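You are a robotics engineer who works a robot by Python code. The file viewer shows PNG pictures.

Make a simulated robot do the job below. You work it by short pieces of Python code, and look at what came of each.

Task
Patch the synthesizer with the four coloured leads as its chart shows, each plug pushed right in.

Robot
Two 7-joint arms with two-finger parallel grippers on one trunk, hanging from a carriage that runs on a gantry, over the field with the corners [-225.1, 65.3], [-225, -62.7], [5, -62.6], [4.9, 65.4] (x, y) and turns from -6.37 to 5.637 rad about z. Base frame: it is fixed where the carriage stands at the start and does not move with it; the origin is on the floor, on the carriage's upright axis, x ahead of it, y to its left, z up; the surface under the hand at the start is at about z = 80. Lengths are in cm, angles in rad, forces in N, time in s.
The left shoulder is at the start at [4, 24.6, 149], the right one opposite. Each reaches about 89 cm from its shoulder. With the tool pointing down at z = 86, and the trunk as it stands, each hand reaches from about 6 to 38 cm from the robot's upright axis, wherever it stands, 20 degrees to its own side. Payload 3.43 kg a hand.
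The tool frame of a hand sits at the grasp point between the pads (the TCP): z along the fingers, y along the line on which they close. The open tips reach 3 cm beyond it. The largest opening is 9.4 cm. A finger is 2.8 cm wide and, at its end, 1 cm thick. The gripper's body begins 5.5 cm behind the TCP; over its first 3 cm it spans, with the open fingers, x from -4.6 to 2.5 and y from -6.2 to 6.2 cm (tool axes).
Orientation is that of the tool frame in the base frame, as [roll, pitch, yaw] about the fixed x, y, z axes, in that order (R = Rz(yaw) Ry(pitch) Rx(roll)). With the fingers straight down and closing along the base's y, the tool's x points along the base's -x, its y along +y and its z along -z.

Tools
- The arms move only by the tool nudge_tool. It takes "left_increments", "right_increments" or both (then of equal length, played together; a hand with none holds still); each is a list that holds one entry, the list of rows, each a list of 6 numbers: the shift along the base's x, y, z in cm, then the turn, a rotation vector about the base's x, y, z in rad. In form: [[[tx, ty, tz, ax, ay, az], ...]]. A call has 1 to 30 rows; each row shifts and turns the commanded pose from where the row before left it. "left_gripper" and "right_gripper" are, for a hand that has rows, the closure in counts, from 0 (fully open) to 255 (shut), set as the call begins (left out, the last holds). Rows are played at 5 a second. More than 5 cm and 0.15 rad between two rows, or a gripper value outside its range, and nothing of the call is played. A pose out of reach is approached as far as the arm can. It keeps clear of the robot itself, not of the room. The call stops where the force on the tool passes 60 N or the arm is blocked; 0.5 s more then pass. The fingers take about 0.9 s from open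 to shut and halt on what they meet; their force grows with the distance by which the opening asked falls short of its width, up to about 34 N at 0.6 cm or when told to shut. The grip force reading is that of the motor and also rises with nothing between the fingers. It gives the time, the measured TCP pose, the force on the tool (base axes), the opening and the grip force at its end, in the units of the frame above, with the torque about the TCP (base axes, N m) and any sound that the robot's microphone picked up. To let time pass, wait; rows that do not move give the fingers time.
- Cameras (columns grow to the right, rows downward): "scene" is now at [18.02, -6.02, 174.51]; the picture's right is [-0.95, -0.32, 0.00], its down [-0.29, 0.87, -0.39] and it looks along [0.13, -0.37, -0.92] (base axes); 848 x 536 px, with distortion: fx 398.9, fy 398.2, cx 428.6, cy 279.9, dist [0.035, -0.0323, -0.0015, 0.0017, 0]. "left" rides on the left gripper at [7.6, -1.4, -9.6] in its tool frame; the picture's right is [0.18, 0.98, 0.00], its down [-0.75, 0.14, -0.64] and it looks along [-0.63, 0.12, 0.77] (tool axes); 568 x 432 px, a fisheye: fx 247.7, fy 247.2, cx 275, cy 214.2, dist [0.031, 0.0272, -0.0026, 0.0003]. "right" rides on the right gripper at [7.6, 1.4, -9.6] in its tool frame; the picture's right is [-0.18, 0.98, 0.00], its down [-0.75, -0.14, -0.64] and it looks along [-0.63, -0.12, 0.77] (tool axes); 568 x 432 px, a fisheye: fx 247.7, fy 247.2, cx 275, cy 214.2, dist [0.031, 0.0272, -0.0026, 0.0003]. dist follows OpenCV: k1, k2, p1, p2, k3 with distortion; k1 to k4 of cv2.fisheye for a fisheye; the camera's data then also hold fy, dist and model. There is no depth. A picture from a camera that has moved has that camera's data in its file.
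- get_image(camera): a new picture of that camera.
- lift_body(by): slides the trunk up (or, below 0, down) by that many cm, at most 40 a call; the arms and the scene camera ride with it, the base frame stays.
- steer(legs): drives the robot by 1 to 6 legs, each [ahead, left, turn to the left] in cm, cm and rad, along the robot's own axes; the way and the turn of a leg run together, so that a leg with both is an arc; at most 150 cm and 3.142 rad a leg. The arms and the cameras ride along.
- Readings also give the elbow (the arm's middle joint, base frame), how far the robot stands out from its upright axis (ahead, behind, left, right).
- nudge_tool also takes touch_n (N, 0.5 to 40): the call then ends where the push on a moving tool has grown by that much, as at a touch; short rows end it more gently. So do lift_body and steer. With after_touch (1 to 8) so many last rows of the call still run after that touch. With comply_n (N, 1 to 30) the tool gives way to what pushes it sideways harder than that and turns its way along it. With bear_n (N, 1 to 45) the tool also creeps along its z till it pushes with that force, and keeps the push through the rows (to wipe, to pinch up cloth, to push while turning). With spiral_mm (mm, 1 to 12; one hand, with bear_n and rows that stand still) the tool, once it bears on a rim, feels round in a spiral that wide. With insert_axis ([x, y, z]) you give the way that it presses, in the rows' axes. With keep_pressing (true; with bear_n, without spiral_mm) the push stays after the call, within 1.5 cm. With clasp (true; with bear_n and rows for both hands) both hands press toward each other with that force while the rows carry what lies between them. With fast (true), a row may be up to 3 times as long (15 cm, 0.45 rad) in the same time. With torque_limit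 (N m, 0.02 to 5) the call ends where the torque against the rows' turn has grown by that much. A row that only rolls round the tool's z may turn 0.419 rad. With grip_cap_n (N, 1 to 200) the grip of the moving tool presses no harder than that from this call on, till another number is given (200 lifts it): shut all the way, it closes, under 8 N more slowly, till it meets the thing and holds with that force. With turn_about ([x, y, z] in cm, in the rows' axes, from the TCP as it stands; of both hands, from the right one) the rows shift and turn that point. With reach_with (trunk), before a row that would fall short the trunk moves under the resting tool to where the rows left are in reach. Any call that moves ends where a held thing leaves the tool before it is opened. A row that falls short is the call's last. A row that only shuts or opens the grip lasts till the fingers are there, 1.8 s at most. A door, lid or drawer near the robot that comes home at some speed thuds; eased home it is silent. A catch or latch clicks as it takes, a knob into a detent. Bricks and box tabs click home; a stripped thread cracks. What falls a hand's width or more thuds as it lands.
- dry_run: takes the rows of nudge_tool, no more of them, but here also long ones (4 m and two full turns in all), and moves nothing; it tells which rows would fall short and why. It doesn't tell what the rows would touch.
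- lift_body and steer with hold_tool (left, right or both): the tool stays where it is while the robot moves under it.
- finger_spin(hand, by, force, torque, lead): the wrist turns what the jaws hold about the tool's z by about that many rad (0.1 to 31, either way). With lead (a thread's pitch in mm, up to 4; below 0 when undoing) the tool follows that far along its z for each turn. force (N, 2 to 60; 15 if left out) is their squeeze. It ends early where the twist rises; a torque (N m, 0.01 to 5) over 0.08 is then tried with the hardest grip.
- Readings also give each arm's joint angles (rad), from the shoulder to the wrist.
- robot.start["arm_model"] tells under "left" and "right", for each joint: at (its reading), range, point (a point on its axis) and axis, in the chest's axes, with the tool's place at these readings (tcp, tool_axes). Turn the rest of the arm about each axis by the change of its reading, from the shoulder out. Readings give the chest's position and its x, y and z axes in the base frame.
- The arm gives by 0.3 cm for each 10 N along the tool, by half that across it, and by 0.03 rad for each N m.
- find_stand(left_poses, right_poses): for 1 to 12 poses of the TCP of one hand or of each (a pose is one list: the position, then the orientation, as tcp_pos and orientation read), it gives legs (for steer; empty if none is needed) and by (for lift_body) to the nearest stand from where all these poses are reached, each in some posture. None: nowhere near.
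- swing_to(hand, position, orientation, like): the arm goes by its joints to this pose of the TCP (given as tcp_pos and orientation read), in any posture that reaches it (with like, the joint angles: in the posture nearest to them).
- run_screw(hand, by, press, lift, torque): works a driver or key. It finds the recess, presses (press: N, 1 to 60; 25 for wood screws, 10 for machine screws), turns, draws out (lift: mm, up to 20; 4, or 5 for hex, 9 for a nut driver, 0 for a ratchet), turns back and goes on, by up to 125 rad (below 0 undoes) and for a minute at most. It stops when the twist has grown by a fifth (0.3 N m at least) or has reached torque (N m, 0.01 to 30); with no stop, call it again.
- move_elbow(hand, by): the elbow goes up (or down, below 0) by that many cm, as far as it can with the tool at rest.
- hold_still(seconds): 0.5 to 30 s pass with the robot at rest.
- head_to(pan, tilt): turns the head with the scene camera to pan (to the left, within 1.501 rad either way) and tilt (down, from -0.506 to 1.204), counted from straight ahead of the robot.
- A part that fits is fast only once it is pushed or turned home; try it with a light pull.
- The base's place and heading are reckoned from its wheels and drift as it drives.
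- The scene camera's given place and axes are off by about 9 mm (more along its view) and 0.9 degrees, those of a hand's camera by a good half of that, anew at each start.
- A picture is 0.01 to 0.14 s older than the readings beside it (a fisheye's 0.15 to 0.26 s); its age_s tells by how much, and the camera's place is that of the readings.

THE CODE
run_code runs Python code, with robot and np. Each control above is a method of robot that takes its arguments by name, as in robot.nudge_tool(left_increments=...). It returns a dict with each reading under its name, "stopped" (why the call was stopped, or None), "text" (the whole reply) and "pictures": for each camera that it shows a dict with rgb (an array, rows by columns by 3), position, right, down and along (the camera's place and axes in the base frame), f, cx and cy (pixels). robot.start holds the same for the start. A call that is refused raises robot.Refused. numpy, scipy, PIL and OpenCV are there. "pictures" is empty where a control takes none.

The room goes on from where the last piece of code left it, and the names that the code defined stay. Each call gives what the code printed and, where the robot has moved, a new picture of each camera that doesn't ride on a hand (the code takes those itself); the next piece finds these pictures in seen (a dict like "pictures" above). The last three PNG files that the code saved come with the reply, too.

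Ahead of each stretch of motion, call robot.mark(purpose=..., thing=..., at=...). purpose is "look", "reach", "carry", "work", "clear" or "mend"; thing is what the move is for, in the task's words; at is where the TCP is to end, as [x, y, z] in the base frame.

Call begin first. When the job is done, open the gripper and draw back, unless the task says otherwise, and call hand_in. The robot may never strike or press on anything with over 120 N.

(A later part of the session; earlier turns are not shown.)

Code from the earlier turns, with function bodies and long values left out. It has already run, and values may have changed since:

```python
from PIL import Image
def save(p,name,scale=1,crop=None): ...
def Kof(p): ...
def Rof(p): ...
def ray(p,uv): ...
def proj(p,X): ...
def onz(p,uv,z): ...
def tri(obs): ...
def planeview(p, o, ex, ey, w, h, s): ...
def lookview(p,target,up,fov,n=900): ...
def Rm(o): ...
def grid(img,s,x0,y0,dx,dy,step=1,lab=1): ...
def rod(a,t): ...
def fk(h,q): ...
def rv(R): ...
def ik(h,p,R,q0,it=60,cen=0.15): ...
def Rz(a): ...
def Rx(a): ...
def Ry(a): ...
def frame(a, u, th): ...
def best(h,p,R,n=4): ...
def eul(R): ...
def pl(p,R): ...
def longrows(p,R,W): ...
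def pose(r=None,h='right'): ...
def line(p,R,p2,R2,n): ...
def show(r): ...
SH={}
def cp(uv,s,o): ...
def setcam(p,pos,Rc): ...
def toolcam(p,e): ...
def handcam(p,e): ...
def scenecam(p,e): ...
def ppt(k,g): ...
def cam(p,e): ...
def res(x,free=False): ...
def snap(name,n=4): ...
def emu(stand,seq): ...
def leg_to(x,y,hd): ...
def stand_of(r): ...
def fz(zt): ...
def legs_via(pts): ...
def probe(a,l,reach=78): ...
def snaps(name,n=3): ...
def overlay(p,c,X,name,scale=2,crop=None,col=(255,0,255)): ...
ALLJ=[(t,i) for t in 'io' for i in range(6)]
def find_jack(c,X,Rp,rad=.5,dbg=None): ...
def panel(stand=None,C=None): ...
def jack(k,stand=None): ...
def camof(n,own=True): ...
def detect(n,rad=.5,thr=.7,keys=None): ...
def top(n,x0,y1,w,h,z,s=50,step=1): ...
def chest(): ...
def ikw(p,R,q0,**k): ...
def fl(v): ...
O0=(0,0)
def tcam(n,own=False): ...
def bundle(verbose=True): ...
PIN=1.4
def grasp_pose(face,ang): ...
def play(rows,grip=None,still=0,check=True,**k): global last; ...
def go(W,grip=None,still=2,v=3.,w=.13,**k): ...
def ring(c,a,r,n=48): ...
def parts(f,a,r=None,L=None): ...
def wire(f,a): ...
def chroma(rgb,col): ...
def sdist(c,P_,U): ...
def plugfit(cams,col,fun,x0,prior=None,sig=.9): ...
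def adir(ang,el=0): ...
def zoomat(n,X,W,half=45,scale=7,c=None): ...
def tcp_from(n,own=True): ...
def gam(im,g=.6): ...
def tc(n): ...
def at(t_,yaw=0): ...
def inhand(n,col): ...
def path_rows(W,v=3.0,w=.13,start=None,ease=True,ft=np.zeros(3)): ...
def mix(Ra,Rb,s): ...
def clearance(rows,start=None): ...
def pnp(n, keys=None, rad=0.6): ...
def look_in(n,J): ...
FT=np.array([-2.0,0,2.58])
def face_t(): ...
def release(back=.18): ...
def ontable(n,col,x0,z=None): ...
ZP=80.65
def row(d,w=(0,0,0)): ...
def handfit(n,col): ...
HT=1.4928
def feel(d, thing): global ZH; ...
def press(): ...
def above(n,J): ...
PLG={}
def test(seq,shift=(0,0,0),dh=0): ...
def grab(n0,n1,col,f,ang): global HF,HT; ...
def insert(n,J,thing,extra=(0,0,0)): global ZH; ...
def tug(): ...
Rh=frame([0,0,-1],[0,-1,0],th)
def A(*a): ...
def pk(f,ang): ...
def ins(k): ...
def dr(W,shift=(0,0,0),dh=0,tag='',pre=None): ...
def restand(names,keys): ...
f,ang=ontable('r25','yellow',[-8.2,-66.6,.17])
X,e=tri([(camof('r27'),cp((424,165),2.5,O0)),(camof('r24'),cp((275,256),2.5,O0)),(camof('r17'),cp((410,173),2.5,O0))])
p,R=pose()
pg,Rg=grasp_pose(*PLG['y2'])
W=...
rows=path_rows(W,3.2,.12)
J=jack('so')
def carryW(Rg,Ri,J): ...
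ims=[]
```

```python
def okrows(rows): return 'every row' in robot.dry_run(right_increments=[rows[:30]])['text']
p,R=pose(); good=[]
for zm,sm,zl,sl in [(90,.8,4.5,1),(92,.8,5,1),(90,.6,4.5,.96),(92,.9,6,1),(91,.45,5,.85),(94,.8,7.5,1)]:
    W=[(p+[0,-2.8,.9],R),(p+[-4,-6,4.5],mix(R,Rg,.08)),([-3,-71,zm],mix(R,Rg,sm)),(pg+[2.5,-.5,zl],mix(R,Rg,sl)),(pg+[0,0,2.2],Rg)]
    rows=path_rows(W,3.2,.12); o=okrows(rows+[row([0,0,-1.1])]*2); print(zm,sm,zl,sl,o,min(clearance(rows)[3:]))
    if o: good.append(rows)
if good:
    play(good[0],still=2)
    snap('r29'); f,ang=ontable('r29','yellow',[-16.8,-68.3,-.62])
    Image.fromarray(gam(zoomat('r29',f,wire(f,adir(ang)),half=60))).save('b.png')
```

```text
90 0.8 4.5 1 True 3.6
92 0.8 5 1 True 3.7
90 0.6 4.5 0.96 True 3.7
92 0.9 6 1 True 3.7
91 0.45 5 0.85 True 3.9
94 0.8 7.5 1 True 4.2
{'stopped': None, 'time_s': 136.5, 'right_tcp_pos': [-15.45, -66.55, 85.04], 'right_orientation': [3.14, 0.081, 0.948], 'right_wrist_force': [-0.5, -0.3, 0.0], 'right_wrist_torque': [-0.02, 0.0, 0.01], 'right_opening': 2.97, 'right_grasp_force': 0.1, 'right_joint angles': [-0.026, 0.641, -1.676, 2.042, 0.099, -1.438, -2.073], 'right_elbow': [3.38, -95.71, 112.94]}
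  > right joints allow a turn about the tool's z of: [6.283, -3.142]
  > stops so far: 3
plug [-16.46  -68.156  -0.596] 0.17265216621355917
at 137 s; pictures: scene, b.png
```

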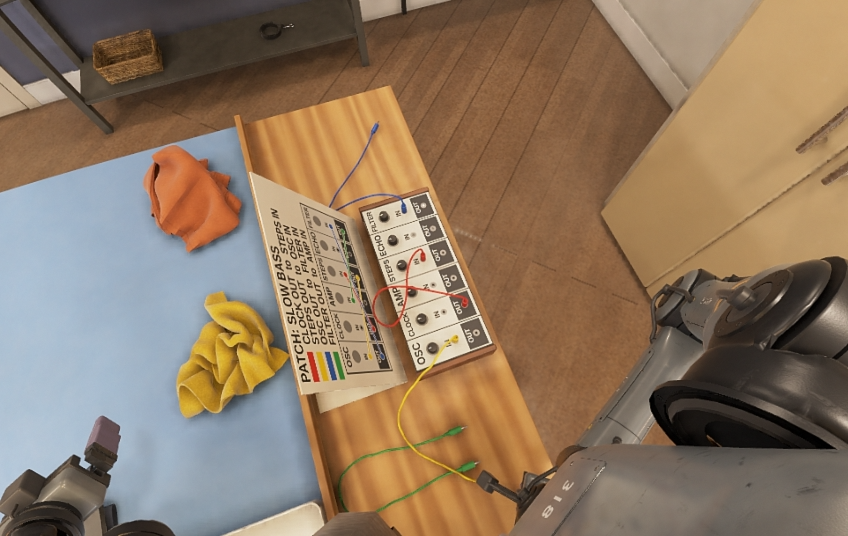

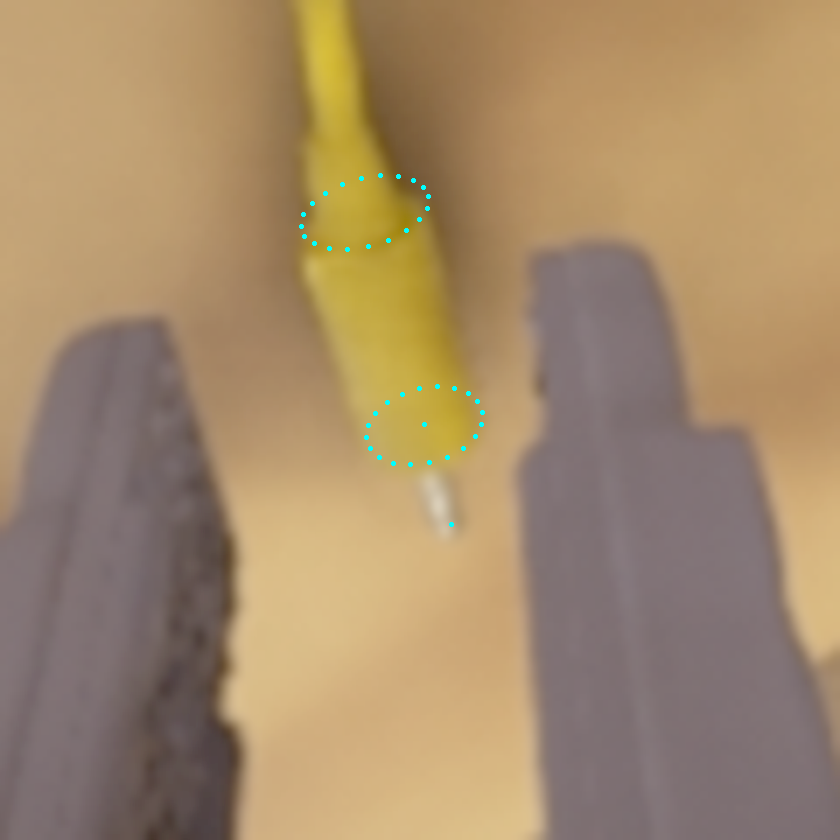

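```python
ok=grab('r29','r30','yellow',f+[-.06,0,0],-.62)
```

```text
{'stopped': "stopped in row 9 (right hand): the force on the tool changed by as much as was asked; the commanded pose now lies on the row's line, as far along as the tool got", 'time_s': 138.8, 'right_tcp_pos': [-15.26, -66.1, 83.2], 'right_orientation': [3.139, 0.091, 0.956], 'right_wrist_force': [-0.9, -0.2, 0.7], 'right_wrist_torque': [0.02, 0.0, 0.04], 'right_opening': 2.97, 'right_grasp_force': 0.0, 'right_joint angles': [-0.073, 0.618, -1.599, 1.976, 0.061, -1.401, -2.103], 'right_elbow': [2.15, -95.13, 112.8]}
  > right joints allow a turn about the tool's z of: [5.411, -2.967]
  > stops so far: 3
  > stopped in row 9 (right hand): the force on the tool changed by as much as was asked; the commanded pose now lies on the row's line, as far along as the tool got
in hand [-1.864  0.133  2.581] 1.479759502993629 0.0305721924191501 0.2333081180895146
{'stopped': None, 'time_s': 140.1, 'right_tcp_pos': [-15.32, -66.25, 83.12], 'right_orientation': [3.139, 0.091, 0.956], 'right_wrist_force': [0.9, -0.5, 0.7], 'right_wrist_torque': [-0.02, -0.02, 0.02], 'right_opening': 1.05, 'right_grasp_force': 33.7, 'right_joint angles': [-0.072, 0.62, -1.604, 1.976, 0.063, -1.4, -2.101], 'right_elbow': [2.28, -95.12, 112.78]}
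  > right joints allow a turn about the tool's z of: [5.411, -2.967]
  > stops so far: 3
at 140 s; pictures: scene, a.png
```

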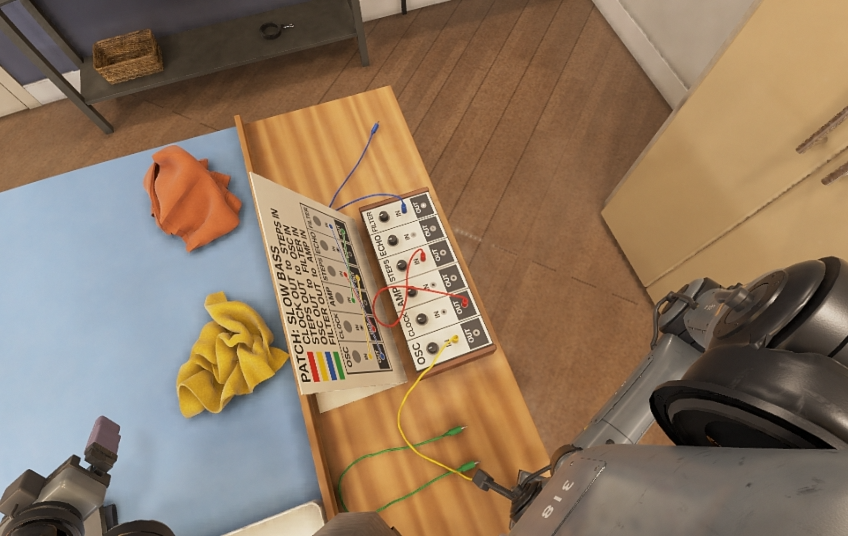

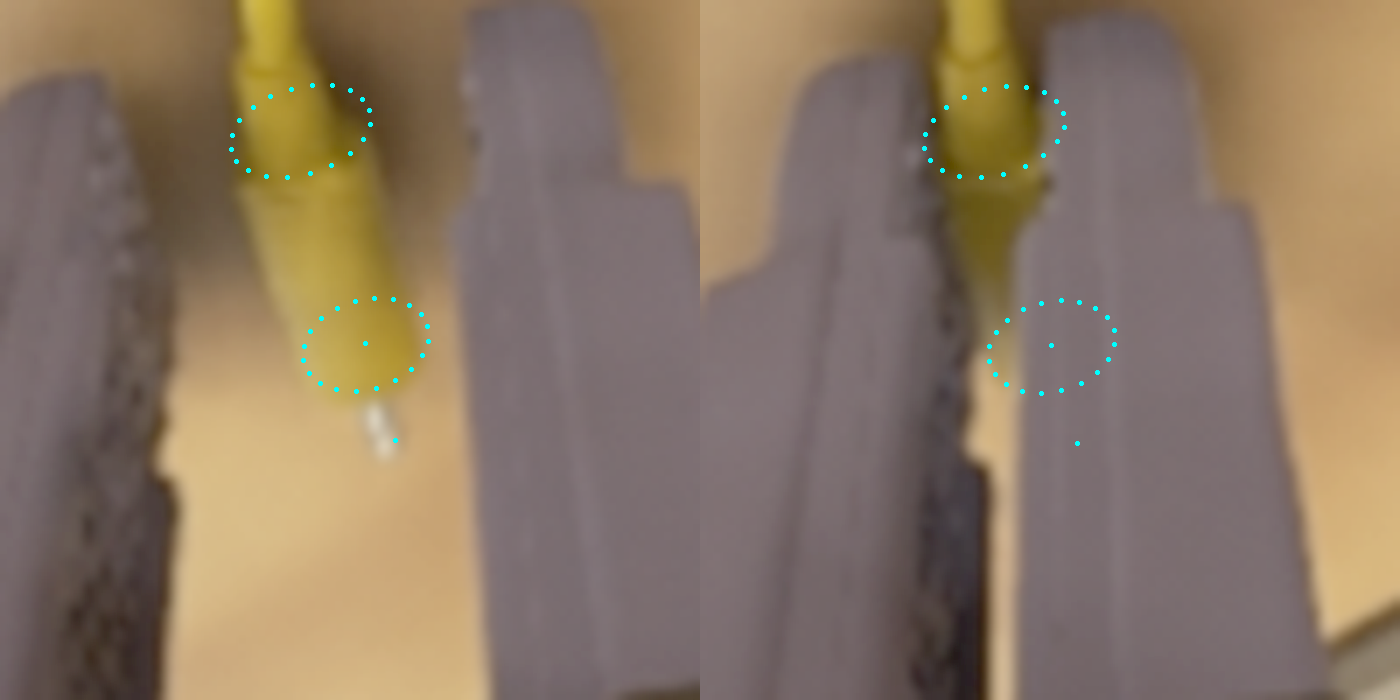

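```python
HF=A(-2.07,0,2.59)
Ri=frame([0,0,-1],[0,-1,0],HT); J=jack('so'); Rg=pose()[1]
for z1,s1,s2 in [(87,.12,.55),(86,.25,.65),(85,.05,.3),(86,.3,.8)]:
    W=[([-11.5,-66.5,z1],mix(Rg,Ri,s1)),([1,-63.5,94.5],mix(Rg,Ri,s2)),([15,-62,97.5],mix(Rg,Ri,.85)),([30,-63,97.5],mix(Rg,Ri,.97)),([36.5,-69,94.5],Ri),(J+[0,0,PIN+.9],Ri)]
    rows=path_rows(W,2.9,.11,ft=HF); o=okrows(rows); print(len(rows),o,min(clearance(rows)[:-3]))
    if o: break
robot.mark(purpose='carry',thing='yellow plug to STEPS OUT',at=fl(J-Ri@HF))
play(rows,still=2)
NB=[('i',1),('i',2),('i',4),('o',0),('o',2),('o',4),('o',5)]; SK=NB
look_in('31',J); overlay(SH['r31'],camof('r31'),[jack(k) for k in ALLJ],'b.png',2.); Image.fromarray(above('31',J)).save('c.png')
```

```text
27 True 8.9
{'stopped': None, 'time_s': 146.3, 'right_tcp_pos': [36.35, -71.8, 90.07], 'right_orientation': [-3.091, -1.478, 1.523], 'right_wrist_force': [0.6, -0.3, 0.1], 'right_wrist_torque': [0.0, -0.02, 0.04], 'right_opening': 1.05, 'right_grasp_force': 33.9, 'right_joint angles': [0.389, 0.826, -1.429, 0.778, 0.815, 1.211, -1.813], 'right_elbow': [15.82, -94.87, 119.14]}
  > right joints allow a turn about the tool's z of: [6.283, -1.571]
  > stops so far: 3
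r31 i1 0.96(-0.06,0.16) i2 0.98(-0.07,0.17) i4 0.97(-0.08,0.19) o0 0.89(-0.02,0.14) o2 0.95(-0.04,0.16) o4 0.97(-0.08,0.18) o5 0.91(-0.07,0.18)
(array([ 0.062,  0.087, -0.145, -0.001,  0.   ,  0.001]), np.float64(0.1478025578278448))
face - jack [ 0.106 -0.042  2.324] jack in tool [-4.38  -0.094  2.852] axis [-0.005 -0.004 -1.   ]
s31 i1 0.98(-0.03,0.01) i2 0.97(-0.01,-0.01) i4 0.95(-0.01,0.01) o0 0.96(-0.02,0.01) o2 0.94(-0.02,-0.00) o4 0.76(-0.02,0.01) o5 0.89(-0.04,0.02)
(array([-0.002, -0.003,  0.003,  0.   ,  0.   ,  0.   ]), np.float64(0.06141536777886358))
at 146 s; pictures: scene, a.png, b.png, c.png
```

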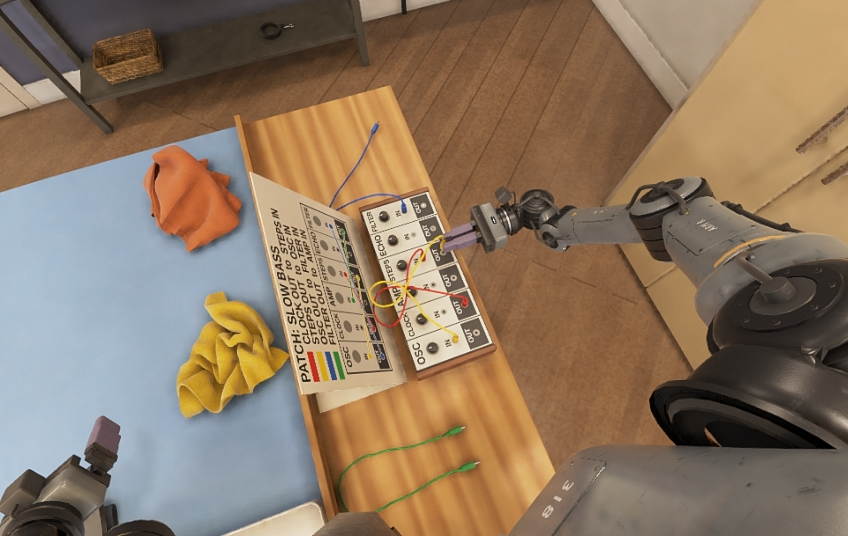

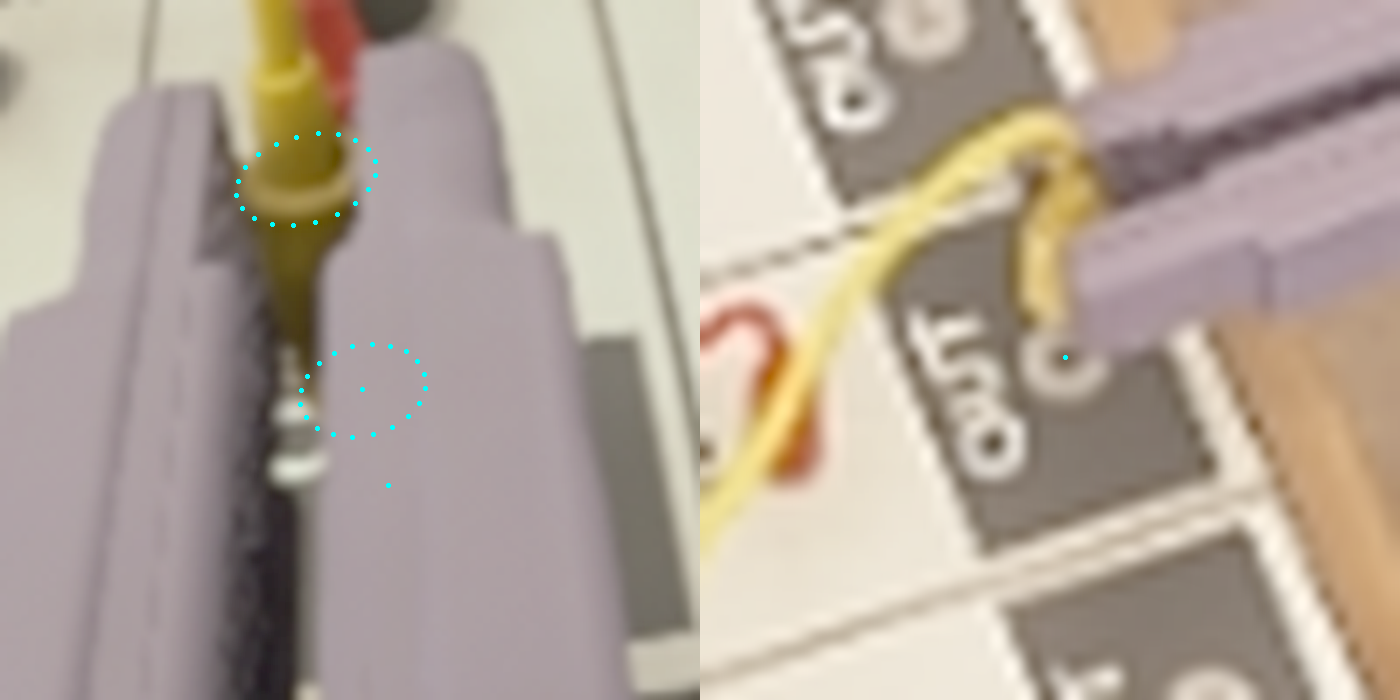

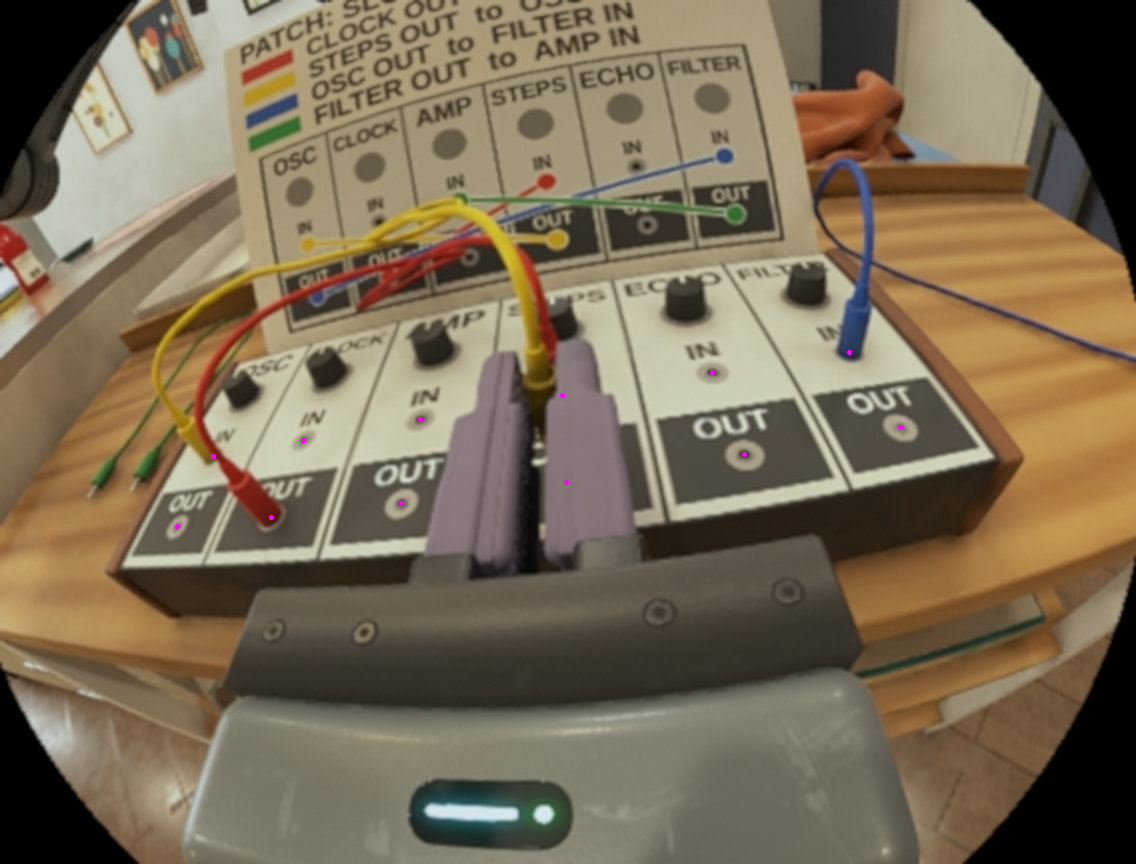

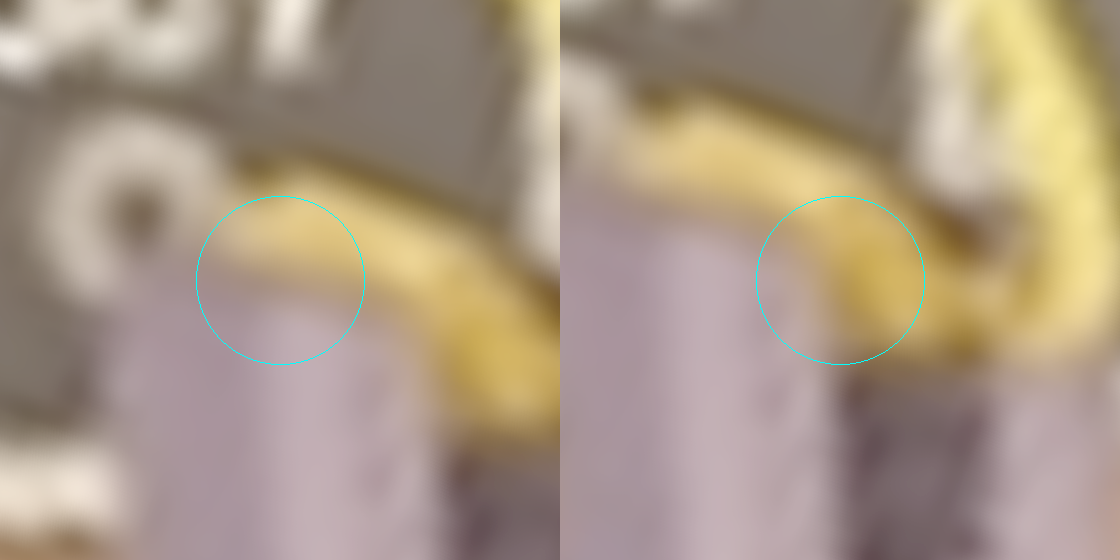

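```python
HF=A(-2.03,0,2.72)
fz_=insert('31',J,'yellow plug into STEPS OUT')
look_in('32',J)
```

```text
home z 87.71816021021762
{'stopped': None, 'time_s': 148.5, 'right_tcp_pos': [36.24, -71.86, 88.42], 'right_orientation': [-3.102, -1.481, 1.533], 'right_wrist_force': [0.5, 1.4, 2.9], 'right_wrist_torque': [0.08, -0.03, -0.03], 'right_opening': 1.05, 'right_grasp_force': 34.3, 'right_joint angles': [0.361, 0.73, -1.347, 0.623, 0.813, 1.307, -1.806], 'right_elbow': [14.96, -92.52, 116.77]}
  > right joints allow a turn about the tool's z of: [6.283, -1.396]
  > stops so far: 3
left to go 0.7018397897823831
{'stopped': "stopped in row 9 (right hand): the force on the tool changed by as much as was asked; the commanded pose now lies on the row's line, as far along as the tool got", 'time_s': 150.9, 'right_tcp_pos': [36.39, -71.89, 87.61], 'right_orientation': [-3.052, -1.491, 1.494], 'right_wrist_force': [-0.5, -0.3, 0.4], 'right_wrist_torque': [0.02, 0.0, 0.01], 'right_opening': 1.05, 'right_grasp_force': 34.3, 'right_joint angles': [0.358, 0.679, -1.29, 0.541, 0.756, 1.382, -1.845], 'right_elbow': [14.61, -90.79, 115.84]}
  > right joints allow a turn about the tool's z of: [6.283, -1.396]
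  > heard: snap
  > stops so far: 3
  > stopped in row 9 (right hand): the force on the tool changed by as much as was asked; the commanded pose now lies on the row's line, as far along as the tool got
left to go -0.10816021021761912
{'stopped': None, 'time_s': 151.8, 'right_tcp_pos': [36.35, -71.87, 87.63], 'right_orientation': [-3.13, -1.48, 1.564], 'right_wrist_force': [0.5, 2.8, -2.1], 'right_wrist_torque': [0.01, -0.03, -0.01], 'right_opening': 1.05, 'right_grasp_force': 34.0, 'right_joint angles': [0.358, 0.696, -1.318, 0.567, 0.785, 1.344, -1.833], 'right_elbow': [14.43, -91.86, 115.93]}
  > right joints allow a turn about the tool's z of: [6.283, -1.396]
  > stops so far: 3
pull -2.1 z-home -0.0881602102176231
r32 i1 0.96(-0.13,0.23) i2 0.97(-0.08,0.24) i4 0.97(0.02,0.26) o0 0.46(-0.14,0.17) o2 0.94(-0.08,0.19) o4 0.96(0.03,0.21) o5 0.94(0.09,0.20)
(array([ 0.032,  0.124, -0.011, -0.001, -0.   ,  0.   ]), np.float64(0.1507580770735899))
face - jack [-0.007  0.116 -0.091] jack in tool [-1.951  0.007  2.596] axis [-0.    -0.003 -1.   ]
at 152 s; pictures: scene, a.png
```

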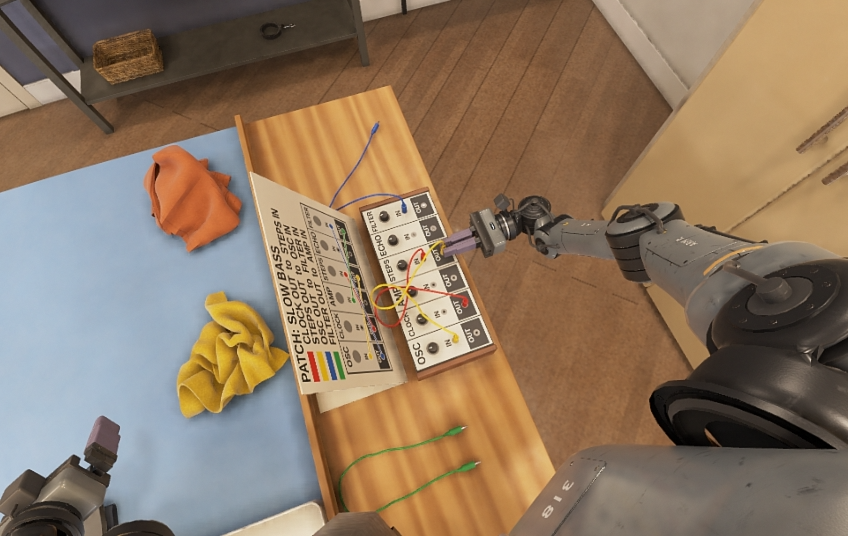

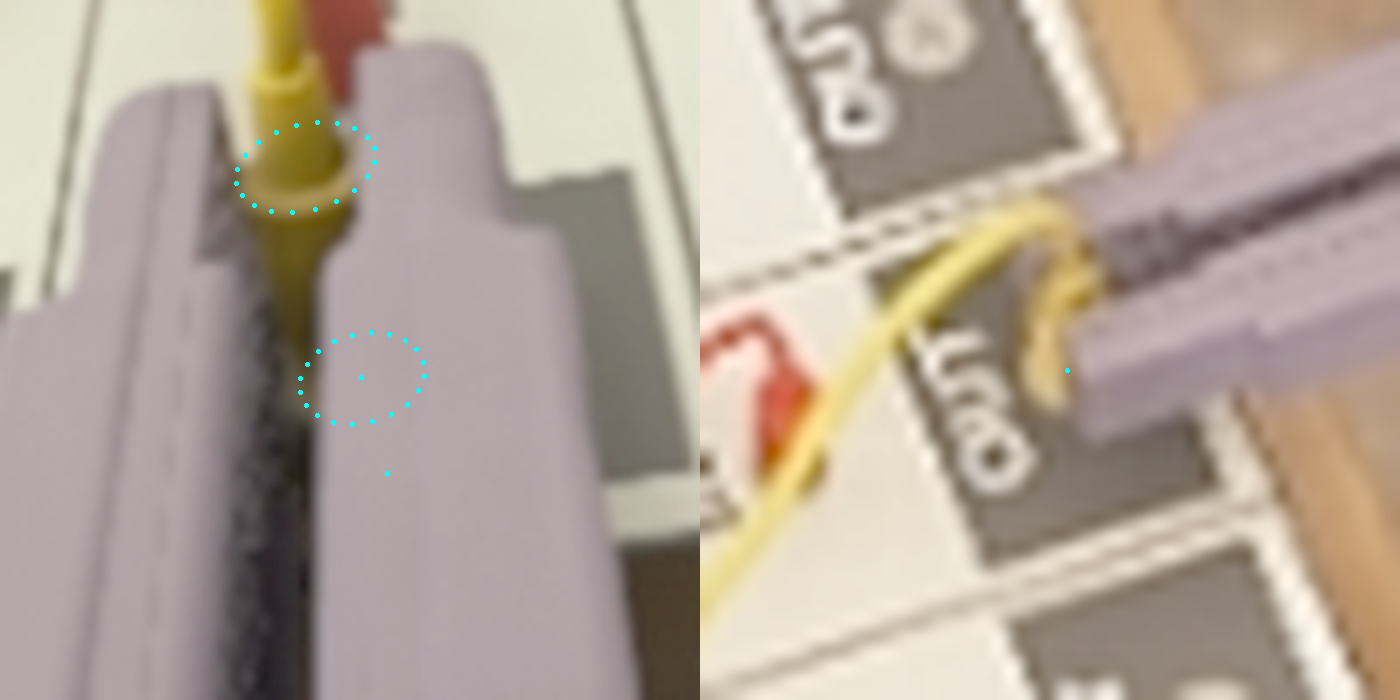

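```python
p,R=pose(); pg,Rg=grasp_pose(*PLG['g1'])
release(.08); p,R=pose()
for zm,sm in [(92,.75),(93,.6),(91,.85)]:
    W=[(p+[0,-2.8,.7],R),(p+[-7,-6,4],mix(R,Rg,.05)),([17,-78,93.5],mix(R,Rg,.4)),([6,-70,zm],mix(R,Rg,sm)),(pg+[1,-1.5,5],Rg),(pg+[0,0,2.2],Rg)]
    rows=path_rows(W,3.3,.12); o=okrows(rows+[row([0,0,-1.1])]*2); print(o,len(rows),clearance(rows))
    if o: break
robot.mark(purpose='reach',thing='green lead, first plug',at=fl(pg))
play(rows,still=2)
snap('r33'); f,ang=ontable('r33','green',[*PLG['g1'][0][:2],PLG['g1'][1]])
Image.fromarray(gam(zoomat('r33',f,wire(f,adir(ang)),half=60))).save('b.png')
```

```text
{'stopped': None, 'time_s': 153.2, 'right_tcp_pos': [36.25, -71.86, 87.45], 'right_orientation': [-3.13, -1.48, 1.563], 'right_wrist_force': [0.6, -0.3, 0.1], 'right_wrist_torque': [-0.02, -0.01, 0.04], 'right_opening': 2.95, 'right_grasp_force': 0.2, 'right_joint angles': [0.356, 0.691, -1.312, 0.559, 0.78, 1.351, -1.836], 'right_elbow': [14.37, -91.7, 115.8]}
  > right joints allow a turn about the tool's z of: [6.283, -1.396]
  > stops so far: 3
True 19 [0.2, 1.5, 3.6, 4.8, 5.3, 5.8, 6.2, 6.5, 6.7, 6.2, 5.1, 4.0, 4.5, 5.6, 6.7, 7.8, 8.8, 8.3, 7.6]
{'stopped': None, 'time_s': 157.5, 'right_tcp_pos': [-0.18, -57.82, 85.51], 'right_orientation': [-3.141, 0.085, 1.573], 'right_wrist_force': [-0.4, 0.4, 0.0], 'right_wrist_torque': [0.0, 0.01, 0.01], 'right_opening': 2.95, 'right_grasp_force': 0.0, 'right_joint angles': [0.944, 0.229, -2.082, 1.878, -1.213, -0.731, -0.99], 'right_elbow': [22.58, -71.77, 121.0]}
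  > right joints allow a turn about the tool's z of: [4.189, -2.269]
  > stops so far: 3
plug [ -0.103 -59.961   0.002] 0.07260759725302139
at 158 s; pictures: scene, b.png
```

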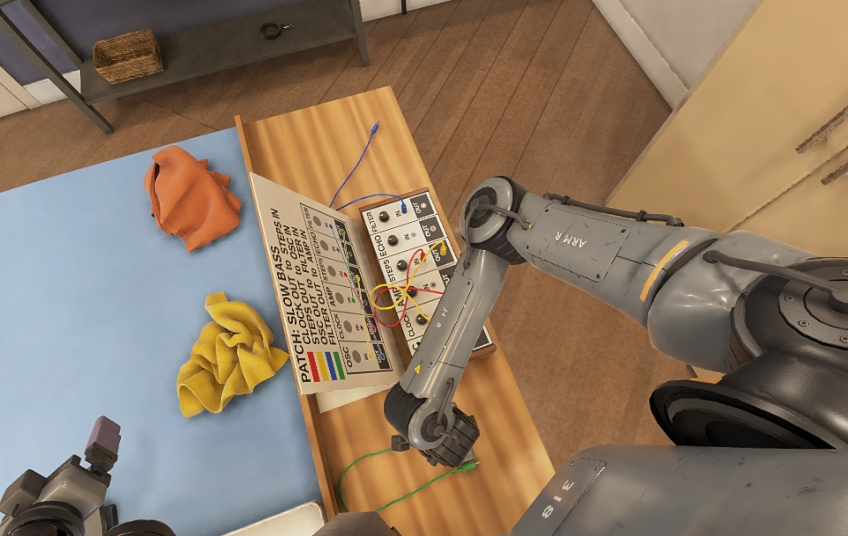

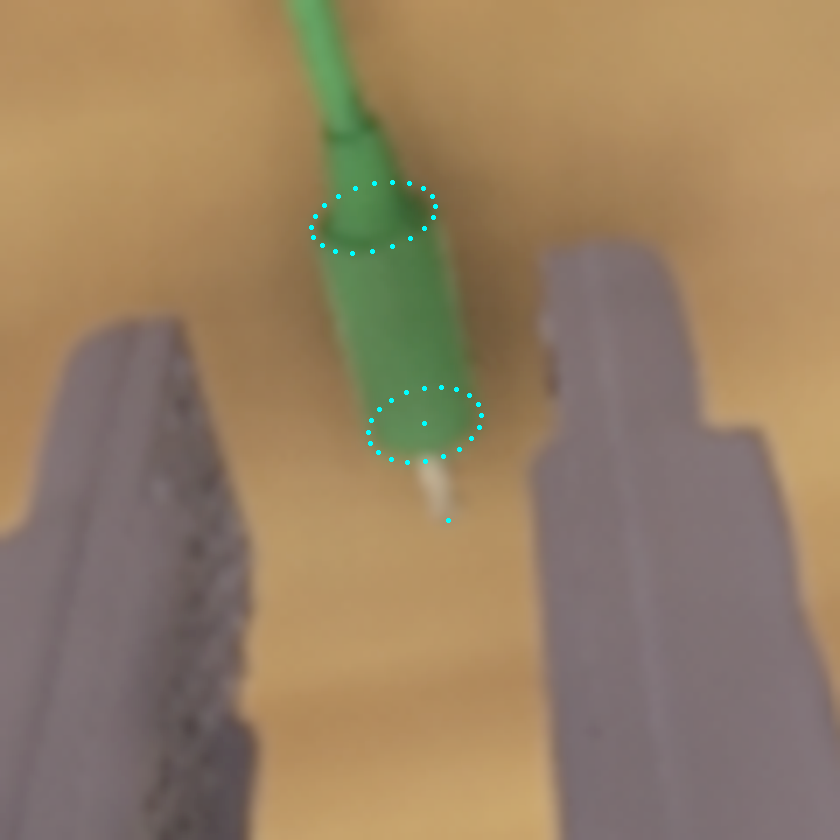

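```python
ok=grab('r33','r34','green',f,ang)
Ri=frame([0,0,-1],[0,-1,0],HT); J=jack('ai'); Rg=pose()[1]
for z1,s1,s2 in [(87,.12,.55),(86,.25,.65),(87,.05,.3),(86,.3,.8)]:
    W=[([1.5,-61.5,z1],mix(Rg,Ri,s1)),([9,-64,95.5],mix(Rg,Ri,s2)),([19,-66,97],mix(Rg,Ri,.87)),([27,-68,96],Ri),([J[0],-68,91.5],Ri),(J+[0,-.6,PIN+1.6],Ri),(J+[0,0,PIN+.9],Ri)]
    rows=path_rows(W,2.5,.11,ft=HF); o=okrows(rows+[row([0,0,-1.5])]*2); print(len(rows),o,clearance(rows))
    if o: break
```

```text
{'stopped': "stopped in row 10 (right hand): the force on the tool changed by as much as was asked; the commanded pose now lies on the row's line, as far along as the tool got", 'time_s': 159.9, 'right_tcp_pos': [-0.09, -57.8, 83.16], 'right_orientation': [3.141, 0.083, 1.574], 'right_wrist_force': [-0.1, -0.2, 0.4], 'right_wrist_torque': [-0.02, 0.0, -0.01], 'right_opening': 2.95, 'right_grasp_force': 0.0, 'right_joint angles': [0.913, 0.225, -2.105, 1.801, -1.129, -0.738, -1.079], 'right_elbow': [21.56, -71.96, 120.3]}
  > right joints allow a turn about the tool's z of: [4.363, -2.269]
  > stops so far: 3
  > stopped in row 10 (right hand): the force on the tool changed by as much as was asked; the commanded pose now lies on the row's line, as far along as the tool got
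in hand [-1.93   0.062  2.56 ] 1.4877942157895334 -2.239337154771274e-05 0.0903704578955314
{'stopped': None, 'time_s': 160.9, 'right_tcp_pos': [-0.09, -57.8, 83.16], 'right_orientation': [3.141, 0.083, 1.574], 'right_wrist_force': [-0.2, 0.2, 0.7], 'right_wrist_torque': [-0.01, -0.02, -0.02], 'right_opening': 1.02, 'right_grasp_force': 34.2, 'right_joint angles': [0.913, 0.225, -2.105, 1.801, -1.129, -0.738, -1.079], 'right_elbow': [21.56, -71.96, 120.3]}
  > right joints allow a turn about the tool's z of: [4.363, -2.269]
  > stops so far: 3
22 True [7.0, 8.4, 8.8, 8.4, 8.2, 8.3, 8.7, 9.1, 9.4, 9.3, 9.4, 9.9, 10.3, 10.7, 10.9, 10.4, 9.7, 8.6, 6.5, 4.8, 2.1, 1.0]
at 161 s; pictures: scene, a.png
```

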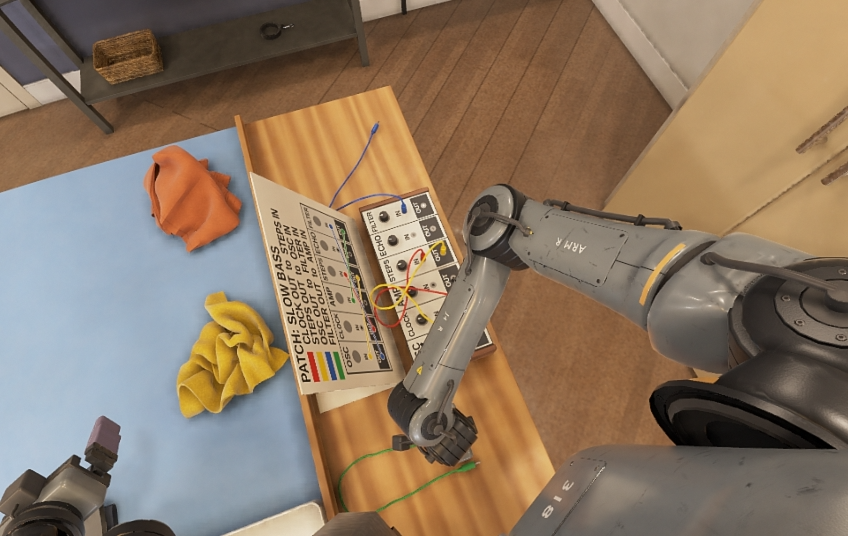

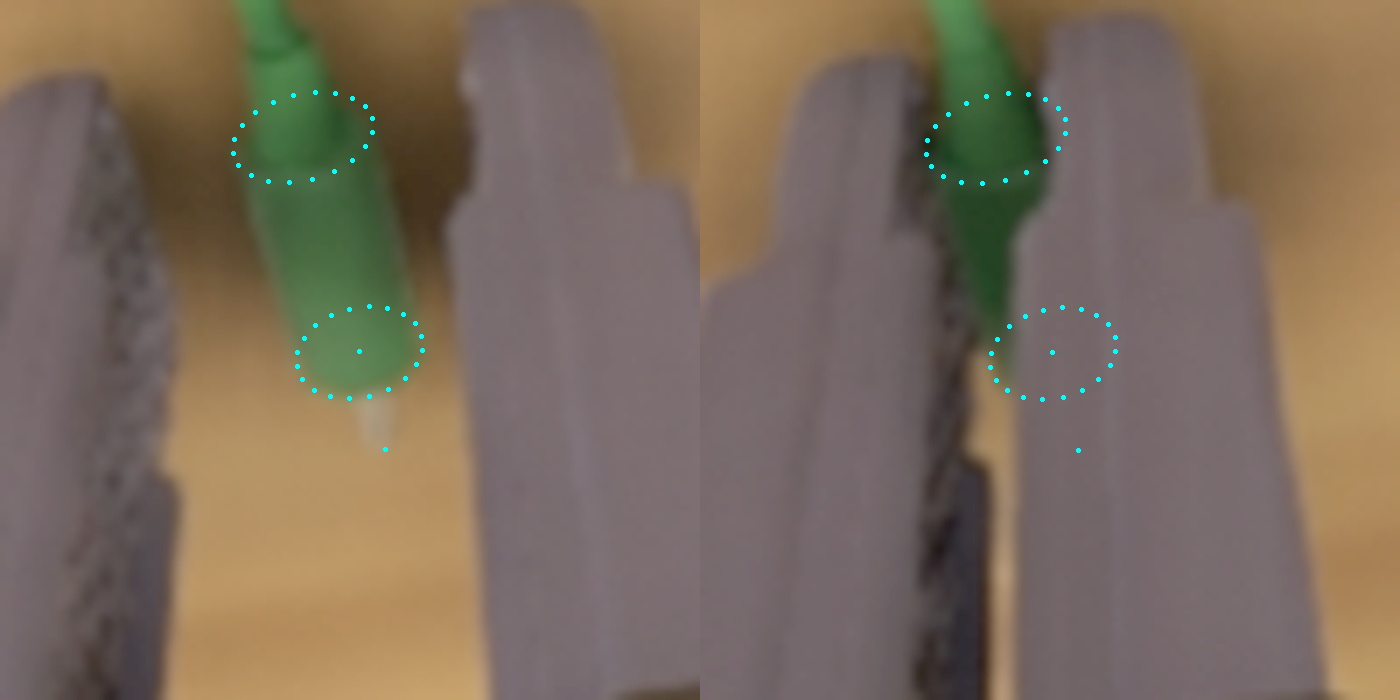

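```python
robot.mark(purpose='carry',thing='green plug to AMP IN',at=fl(J-Ri@HF))
play(rows,still=2)
NB=[('i',1),('i',4),('o',0),('o',4),('o',5)]; SK=NB
look_in('35',J); overlay(SH['r35'],camof('r35'),[jack(k) for k in ALLJ],'b.png',2.); Image.fromarray(above('35',J)).save('c.png')
```

```text
{'stopped': None, 'time_s': 165.9, 'right_tcp_pos': [29.55, -66.85, 89.96], 'right_orientation': [3.077, -1.482, 1.635], 'right_wrist_force': [0.0, 0.5, 0.2], 'right_wrist_torque': [-0.02, 0.0, 0.01], 'right_opening': 1.02, 'right_grasp_force': 33.6, 'right_joint angles': [0.475, 0.902, -1.752, 1.101, 0.904, 0.902, -1.929], 'right_elbow': [16.44, -96.58, 121.11]}
  > right joints allow a turn about the tool's z of: [6.283, -1.396]
  > stops so far: 3
r35 i1 0.95(0.05,0.26) i4 0.90(0.15,0.28) o0 0.95(0.02,0.22) o4 0.97(0.16,0.28) o5 0.97(0.20,0.30)
(array([-0.086,  0.211, -0.092,  0.   ,  0.001,  0.002]), np.float64(0.1688595207209289))
face - jack [-0.107  0.139  2.249] jack in tool [-4.184  0.094  2.625] axis [ 0.006 -0.007 -1.   ]
s35 i1 0.97(-0.00,-0.01) i4 0.93(-0.02,-0.01) o0 0.96(-0.02,0.00) o4 0.82(-0.01,-0.01) o5 0.94(-0.03,0.00)
(array([-0.001, -0.   , -0.008,  0.   , -0.   , -0.   ]), np.float64(0.04906048758061843))
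at 166 s; pictures: scene, a.png, b.png, c.png
```

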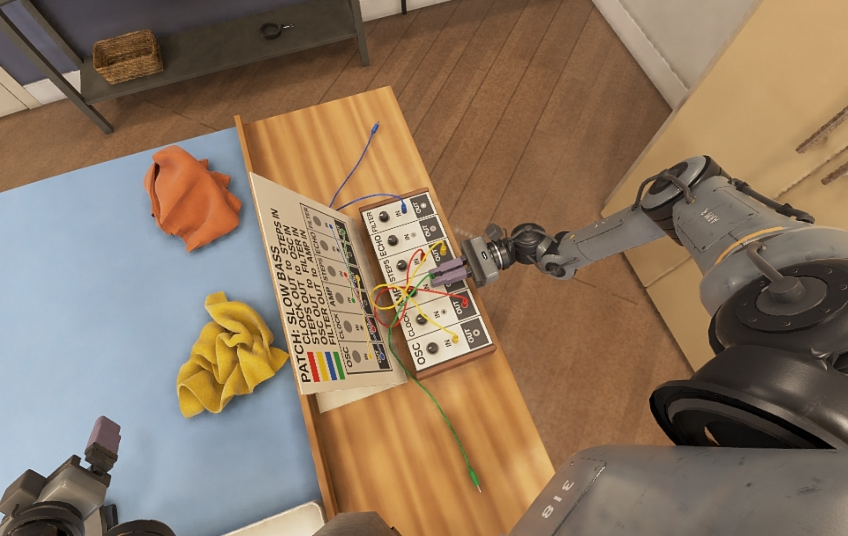

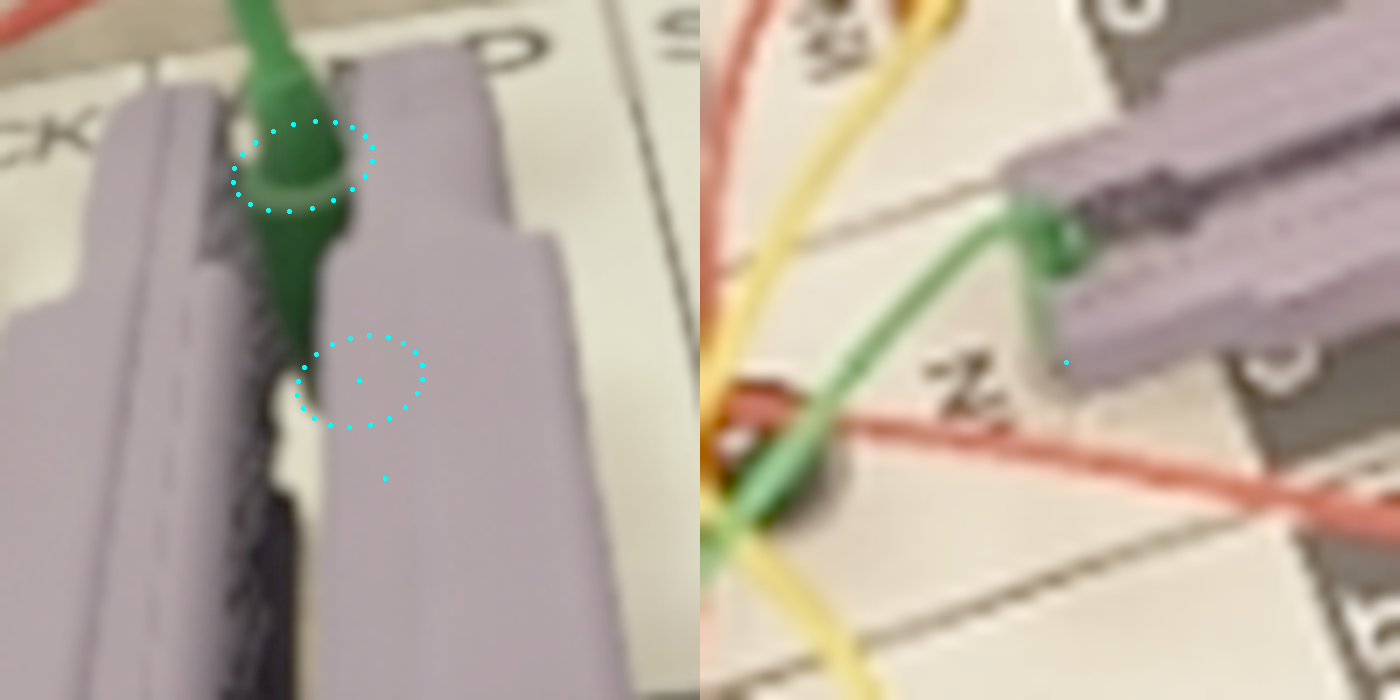

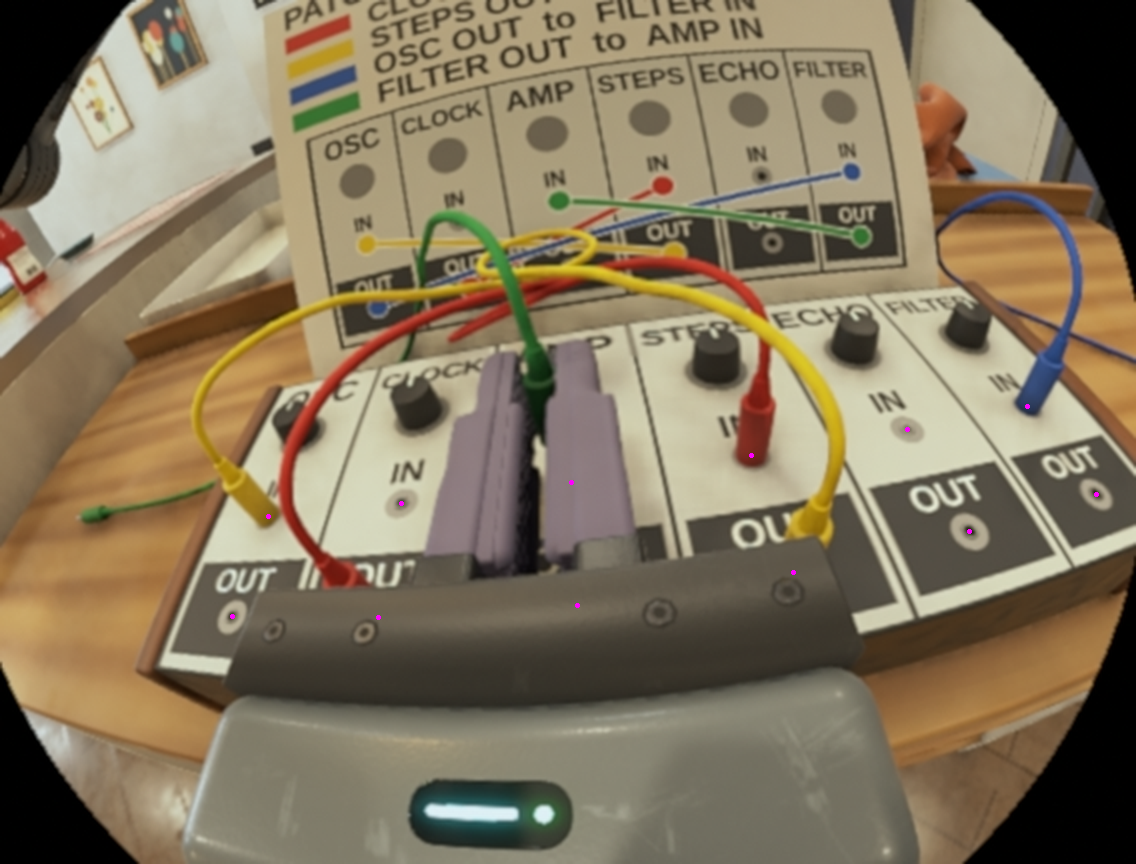

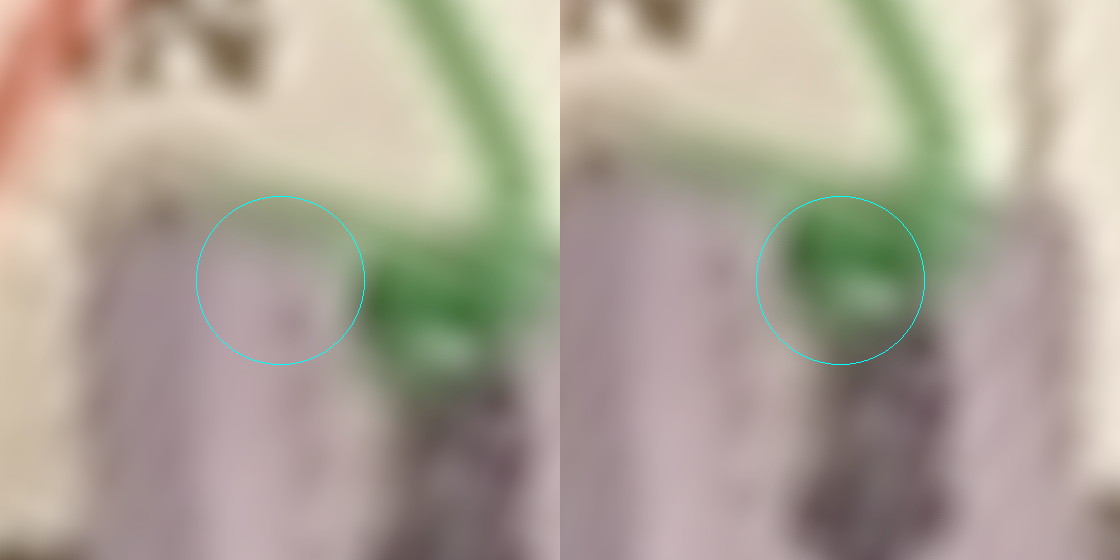

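```python
fz_=insert('35',J,'green plug into AMP IN')
look_in('36',J)
Image.fromarray(top('s36',-16,-46,40,24,80.6,25)).save('b.png')
```

```text
home z 87.71075162411134
{'stopped': None, 'time_s': 168.0, 'right_tcp_pos': [29.63, -66.98, 88.16], 'right_orientation': [3.05, -1.488, 1.663], 'right_wrist_force': [0.4, 1.6, 3.4], 'right_wrist_torque': [0.16, 0.01, 0.03], 'right_opening': 1.02, 'right_grasp_force': 33.8, 'right_joint angles': [0.415, 0.838, -1.679, 0.984, 0.923, 0.965, -1.899], 'right_elbow': [15.72, -95.29, 119.3]}
  > right joints allow a turn about the tool's z of: [6.283, -1.571]
  > stops so far: 3
left to go 0.44924837588865785
{'stopped': None, 'time_s': 170.0, 'right_tcp_pos': [29.63, -67.02, 87.54], 'right_orientation': [3.041, -1.503, 1.676], 'right_wrist_force': [-3.4, -1.2, 18.8], 'right_wrist_torque': [0.41, 0.13, 0.13], 'right_opening': 1.02, 'right_grasp_force': 34.1, 'right_joint angles': [0.38, 0.794, -1.623, 0.913, 0.932, 1.018, -1.88], 'right_elbow': [14.84, -94.33, 117.78]}
  > right joints allow a turn about the tool's z of: [6.283, -1.571]
  > heard: snap
  > stops so far: 3
left to go -0.1707516241113325
{'stopped': None, 'time_s': 171.1, 'right_tcp_pos': [29.68, -66.95, 87.59], 'right_orientation': [3.071, -1.482, 1.639], 'right_wrist_force': [1.6, 2.6, -3.8], 'right_wrist_torque': [-0.02, -0.03, -0.03], 'right_opening': 1.02, 'right_grasp_force': 33.7, 'right_joint angles': [0.405, 0.822, -1.669, 0.956, 0.92, 0.972, -1.897], 'right_elbow': [15.28, -95.1, 118.65]}
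  > right joints allow a turn about the tool's z of: [6.283, -1.571]
  > stops so far: 3
pull -3.8 z-home -0.12075162411133533
r36 i1 0.95(0.02,-0.16) i4 0.95(-0.07,-0.16) o0 0.93(0.06,-0.15) o4 0.96(-0.06,-0.12)
(array([-0.007, -0.103,  0.034,  0.001,  0.001,  0.   ]), np.float64(0.08702886392333653))
face - jack [-0.01   0.009  0.004] jack in tool [-1.935  0.01   2.552] axis [ 0.006 -0.006 -1.   ]
at 171 s; pictures: scene, a.png, b.png
```

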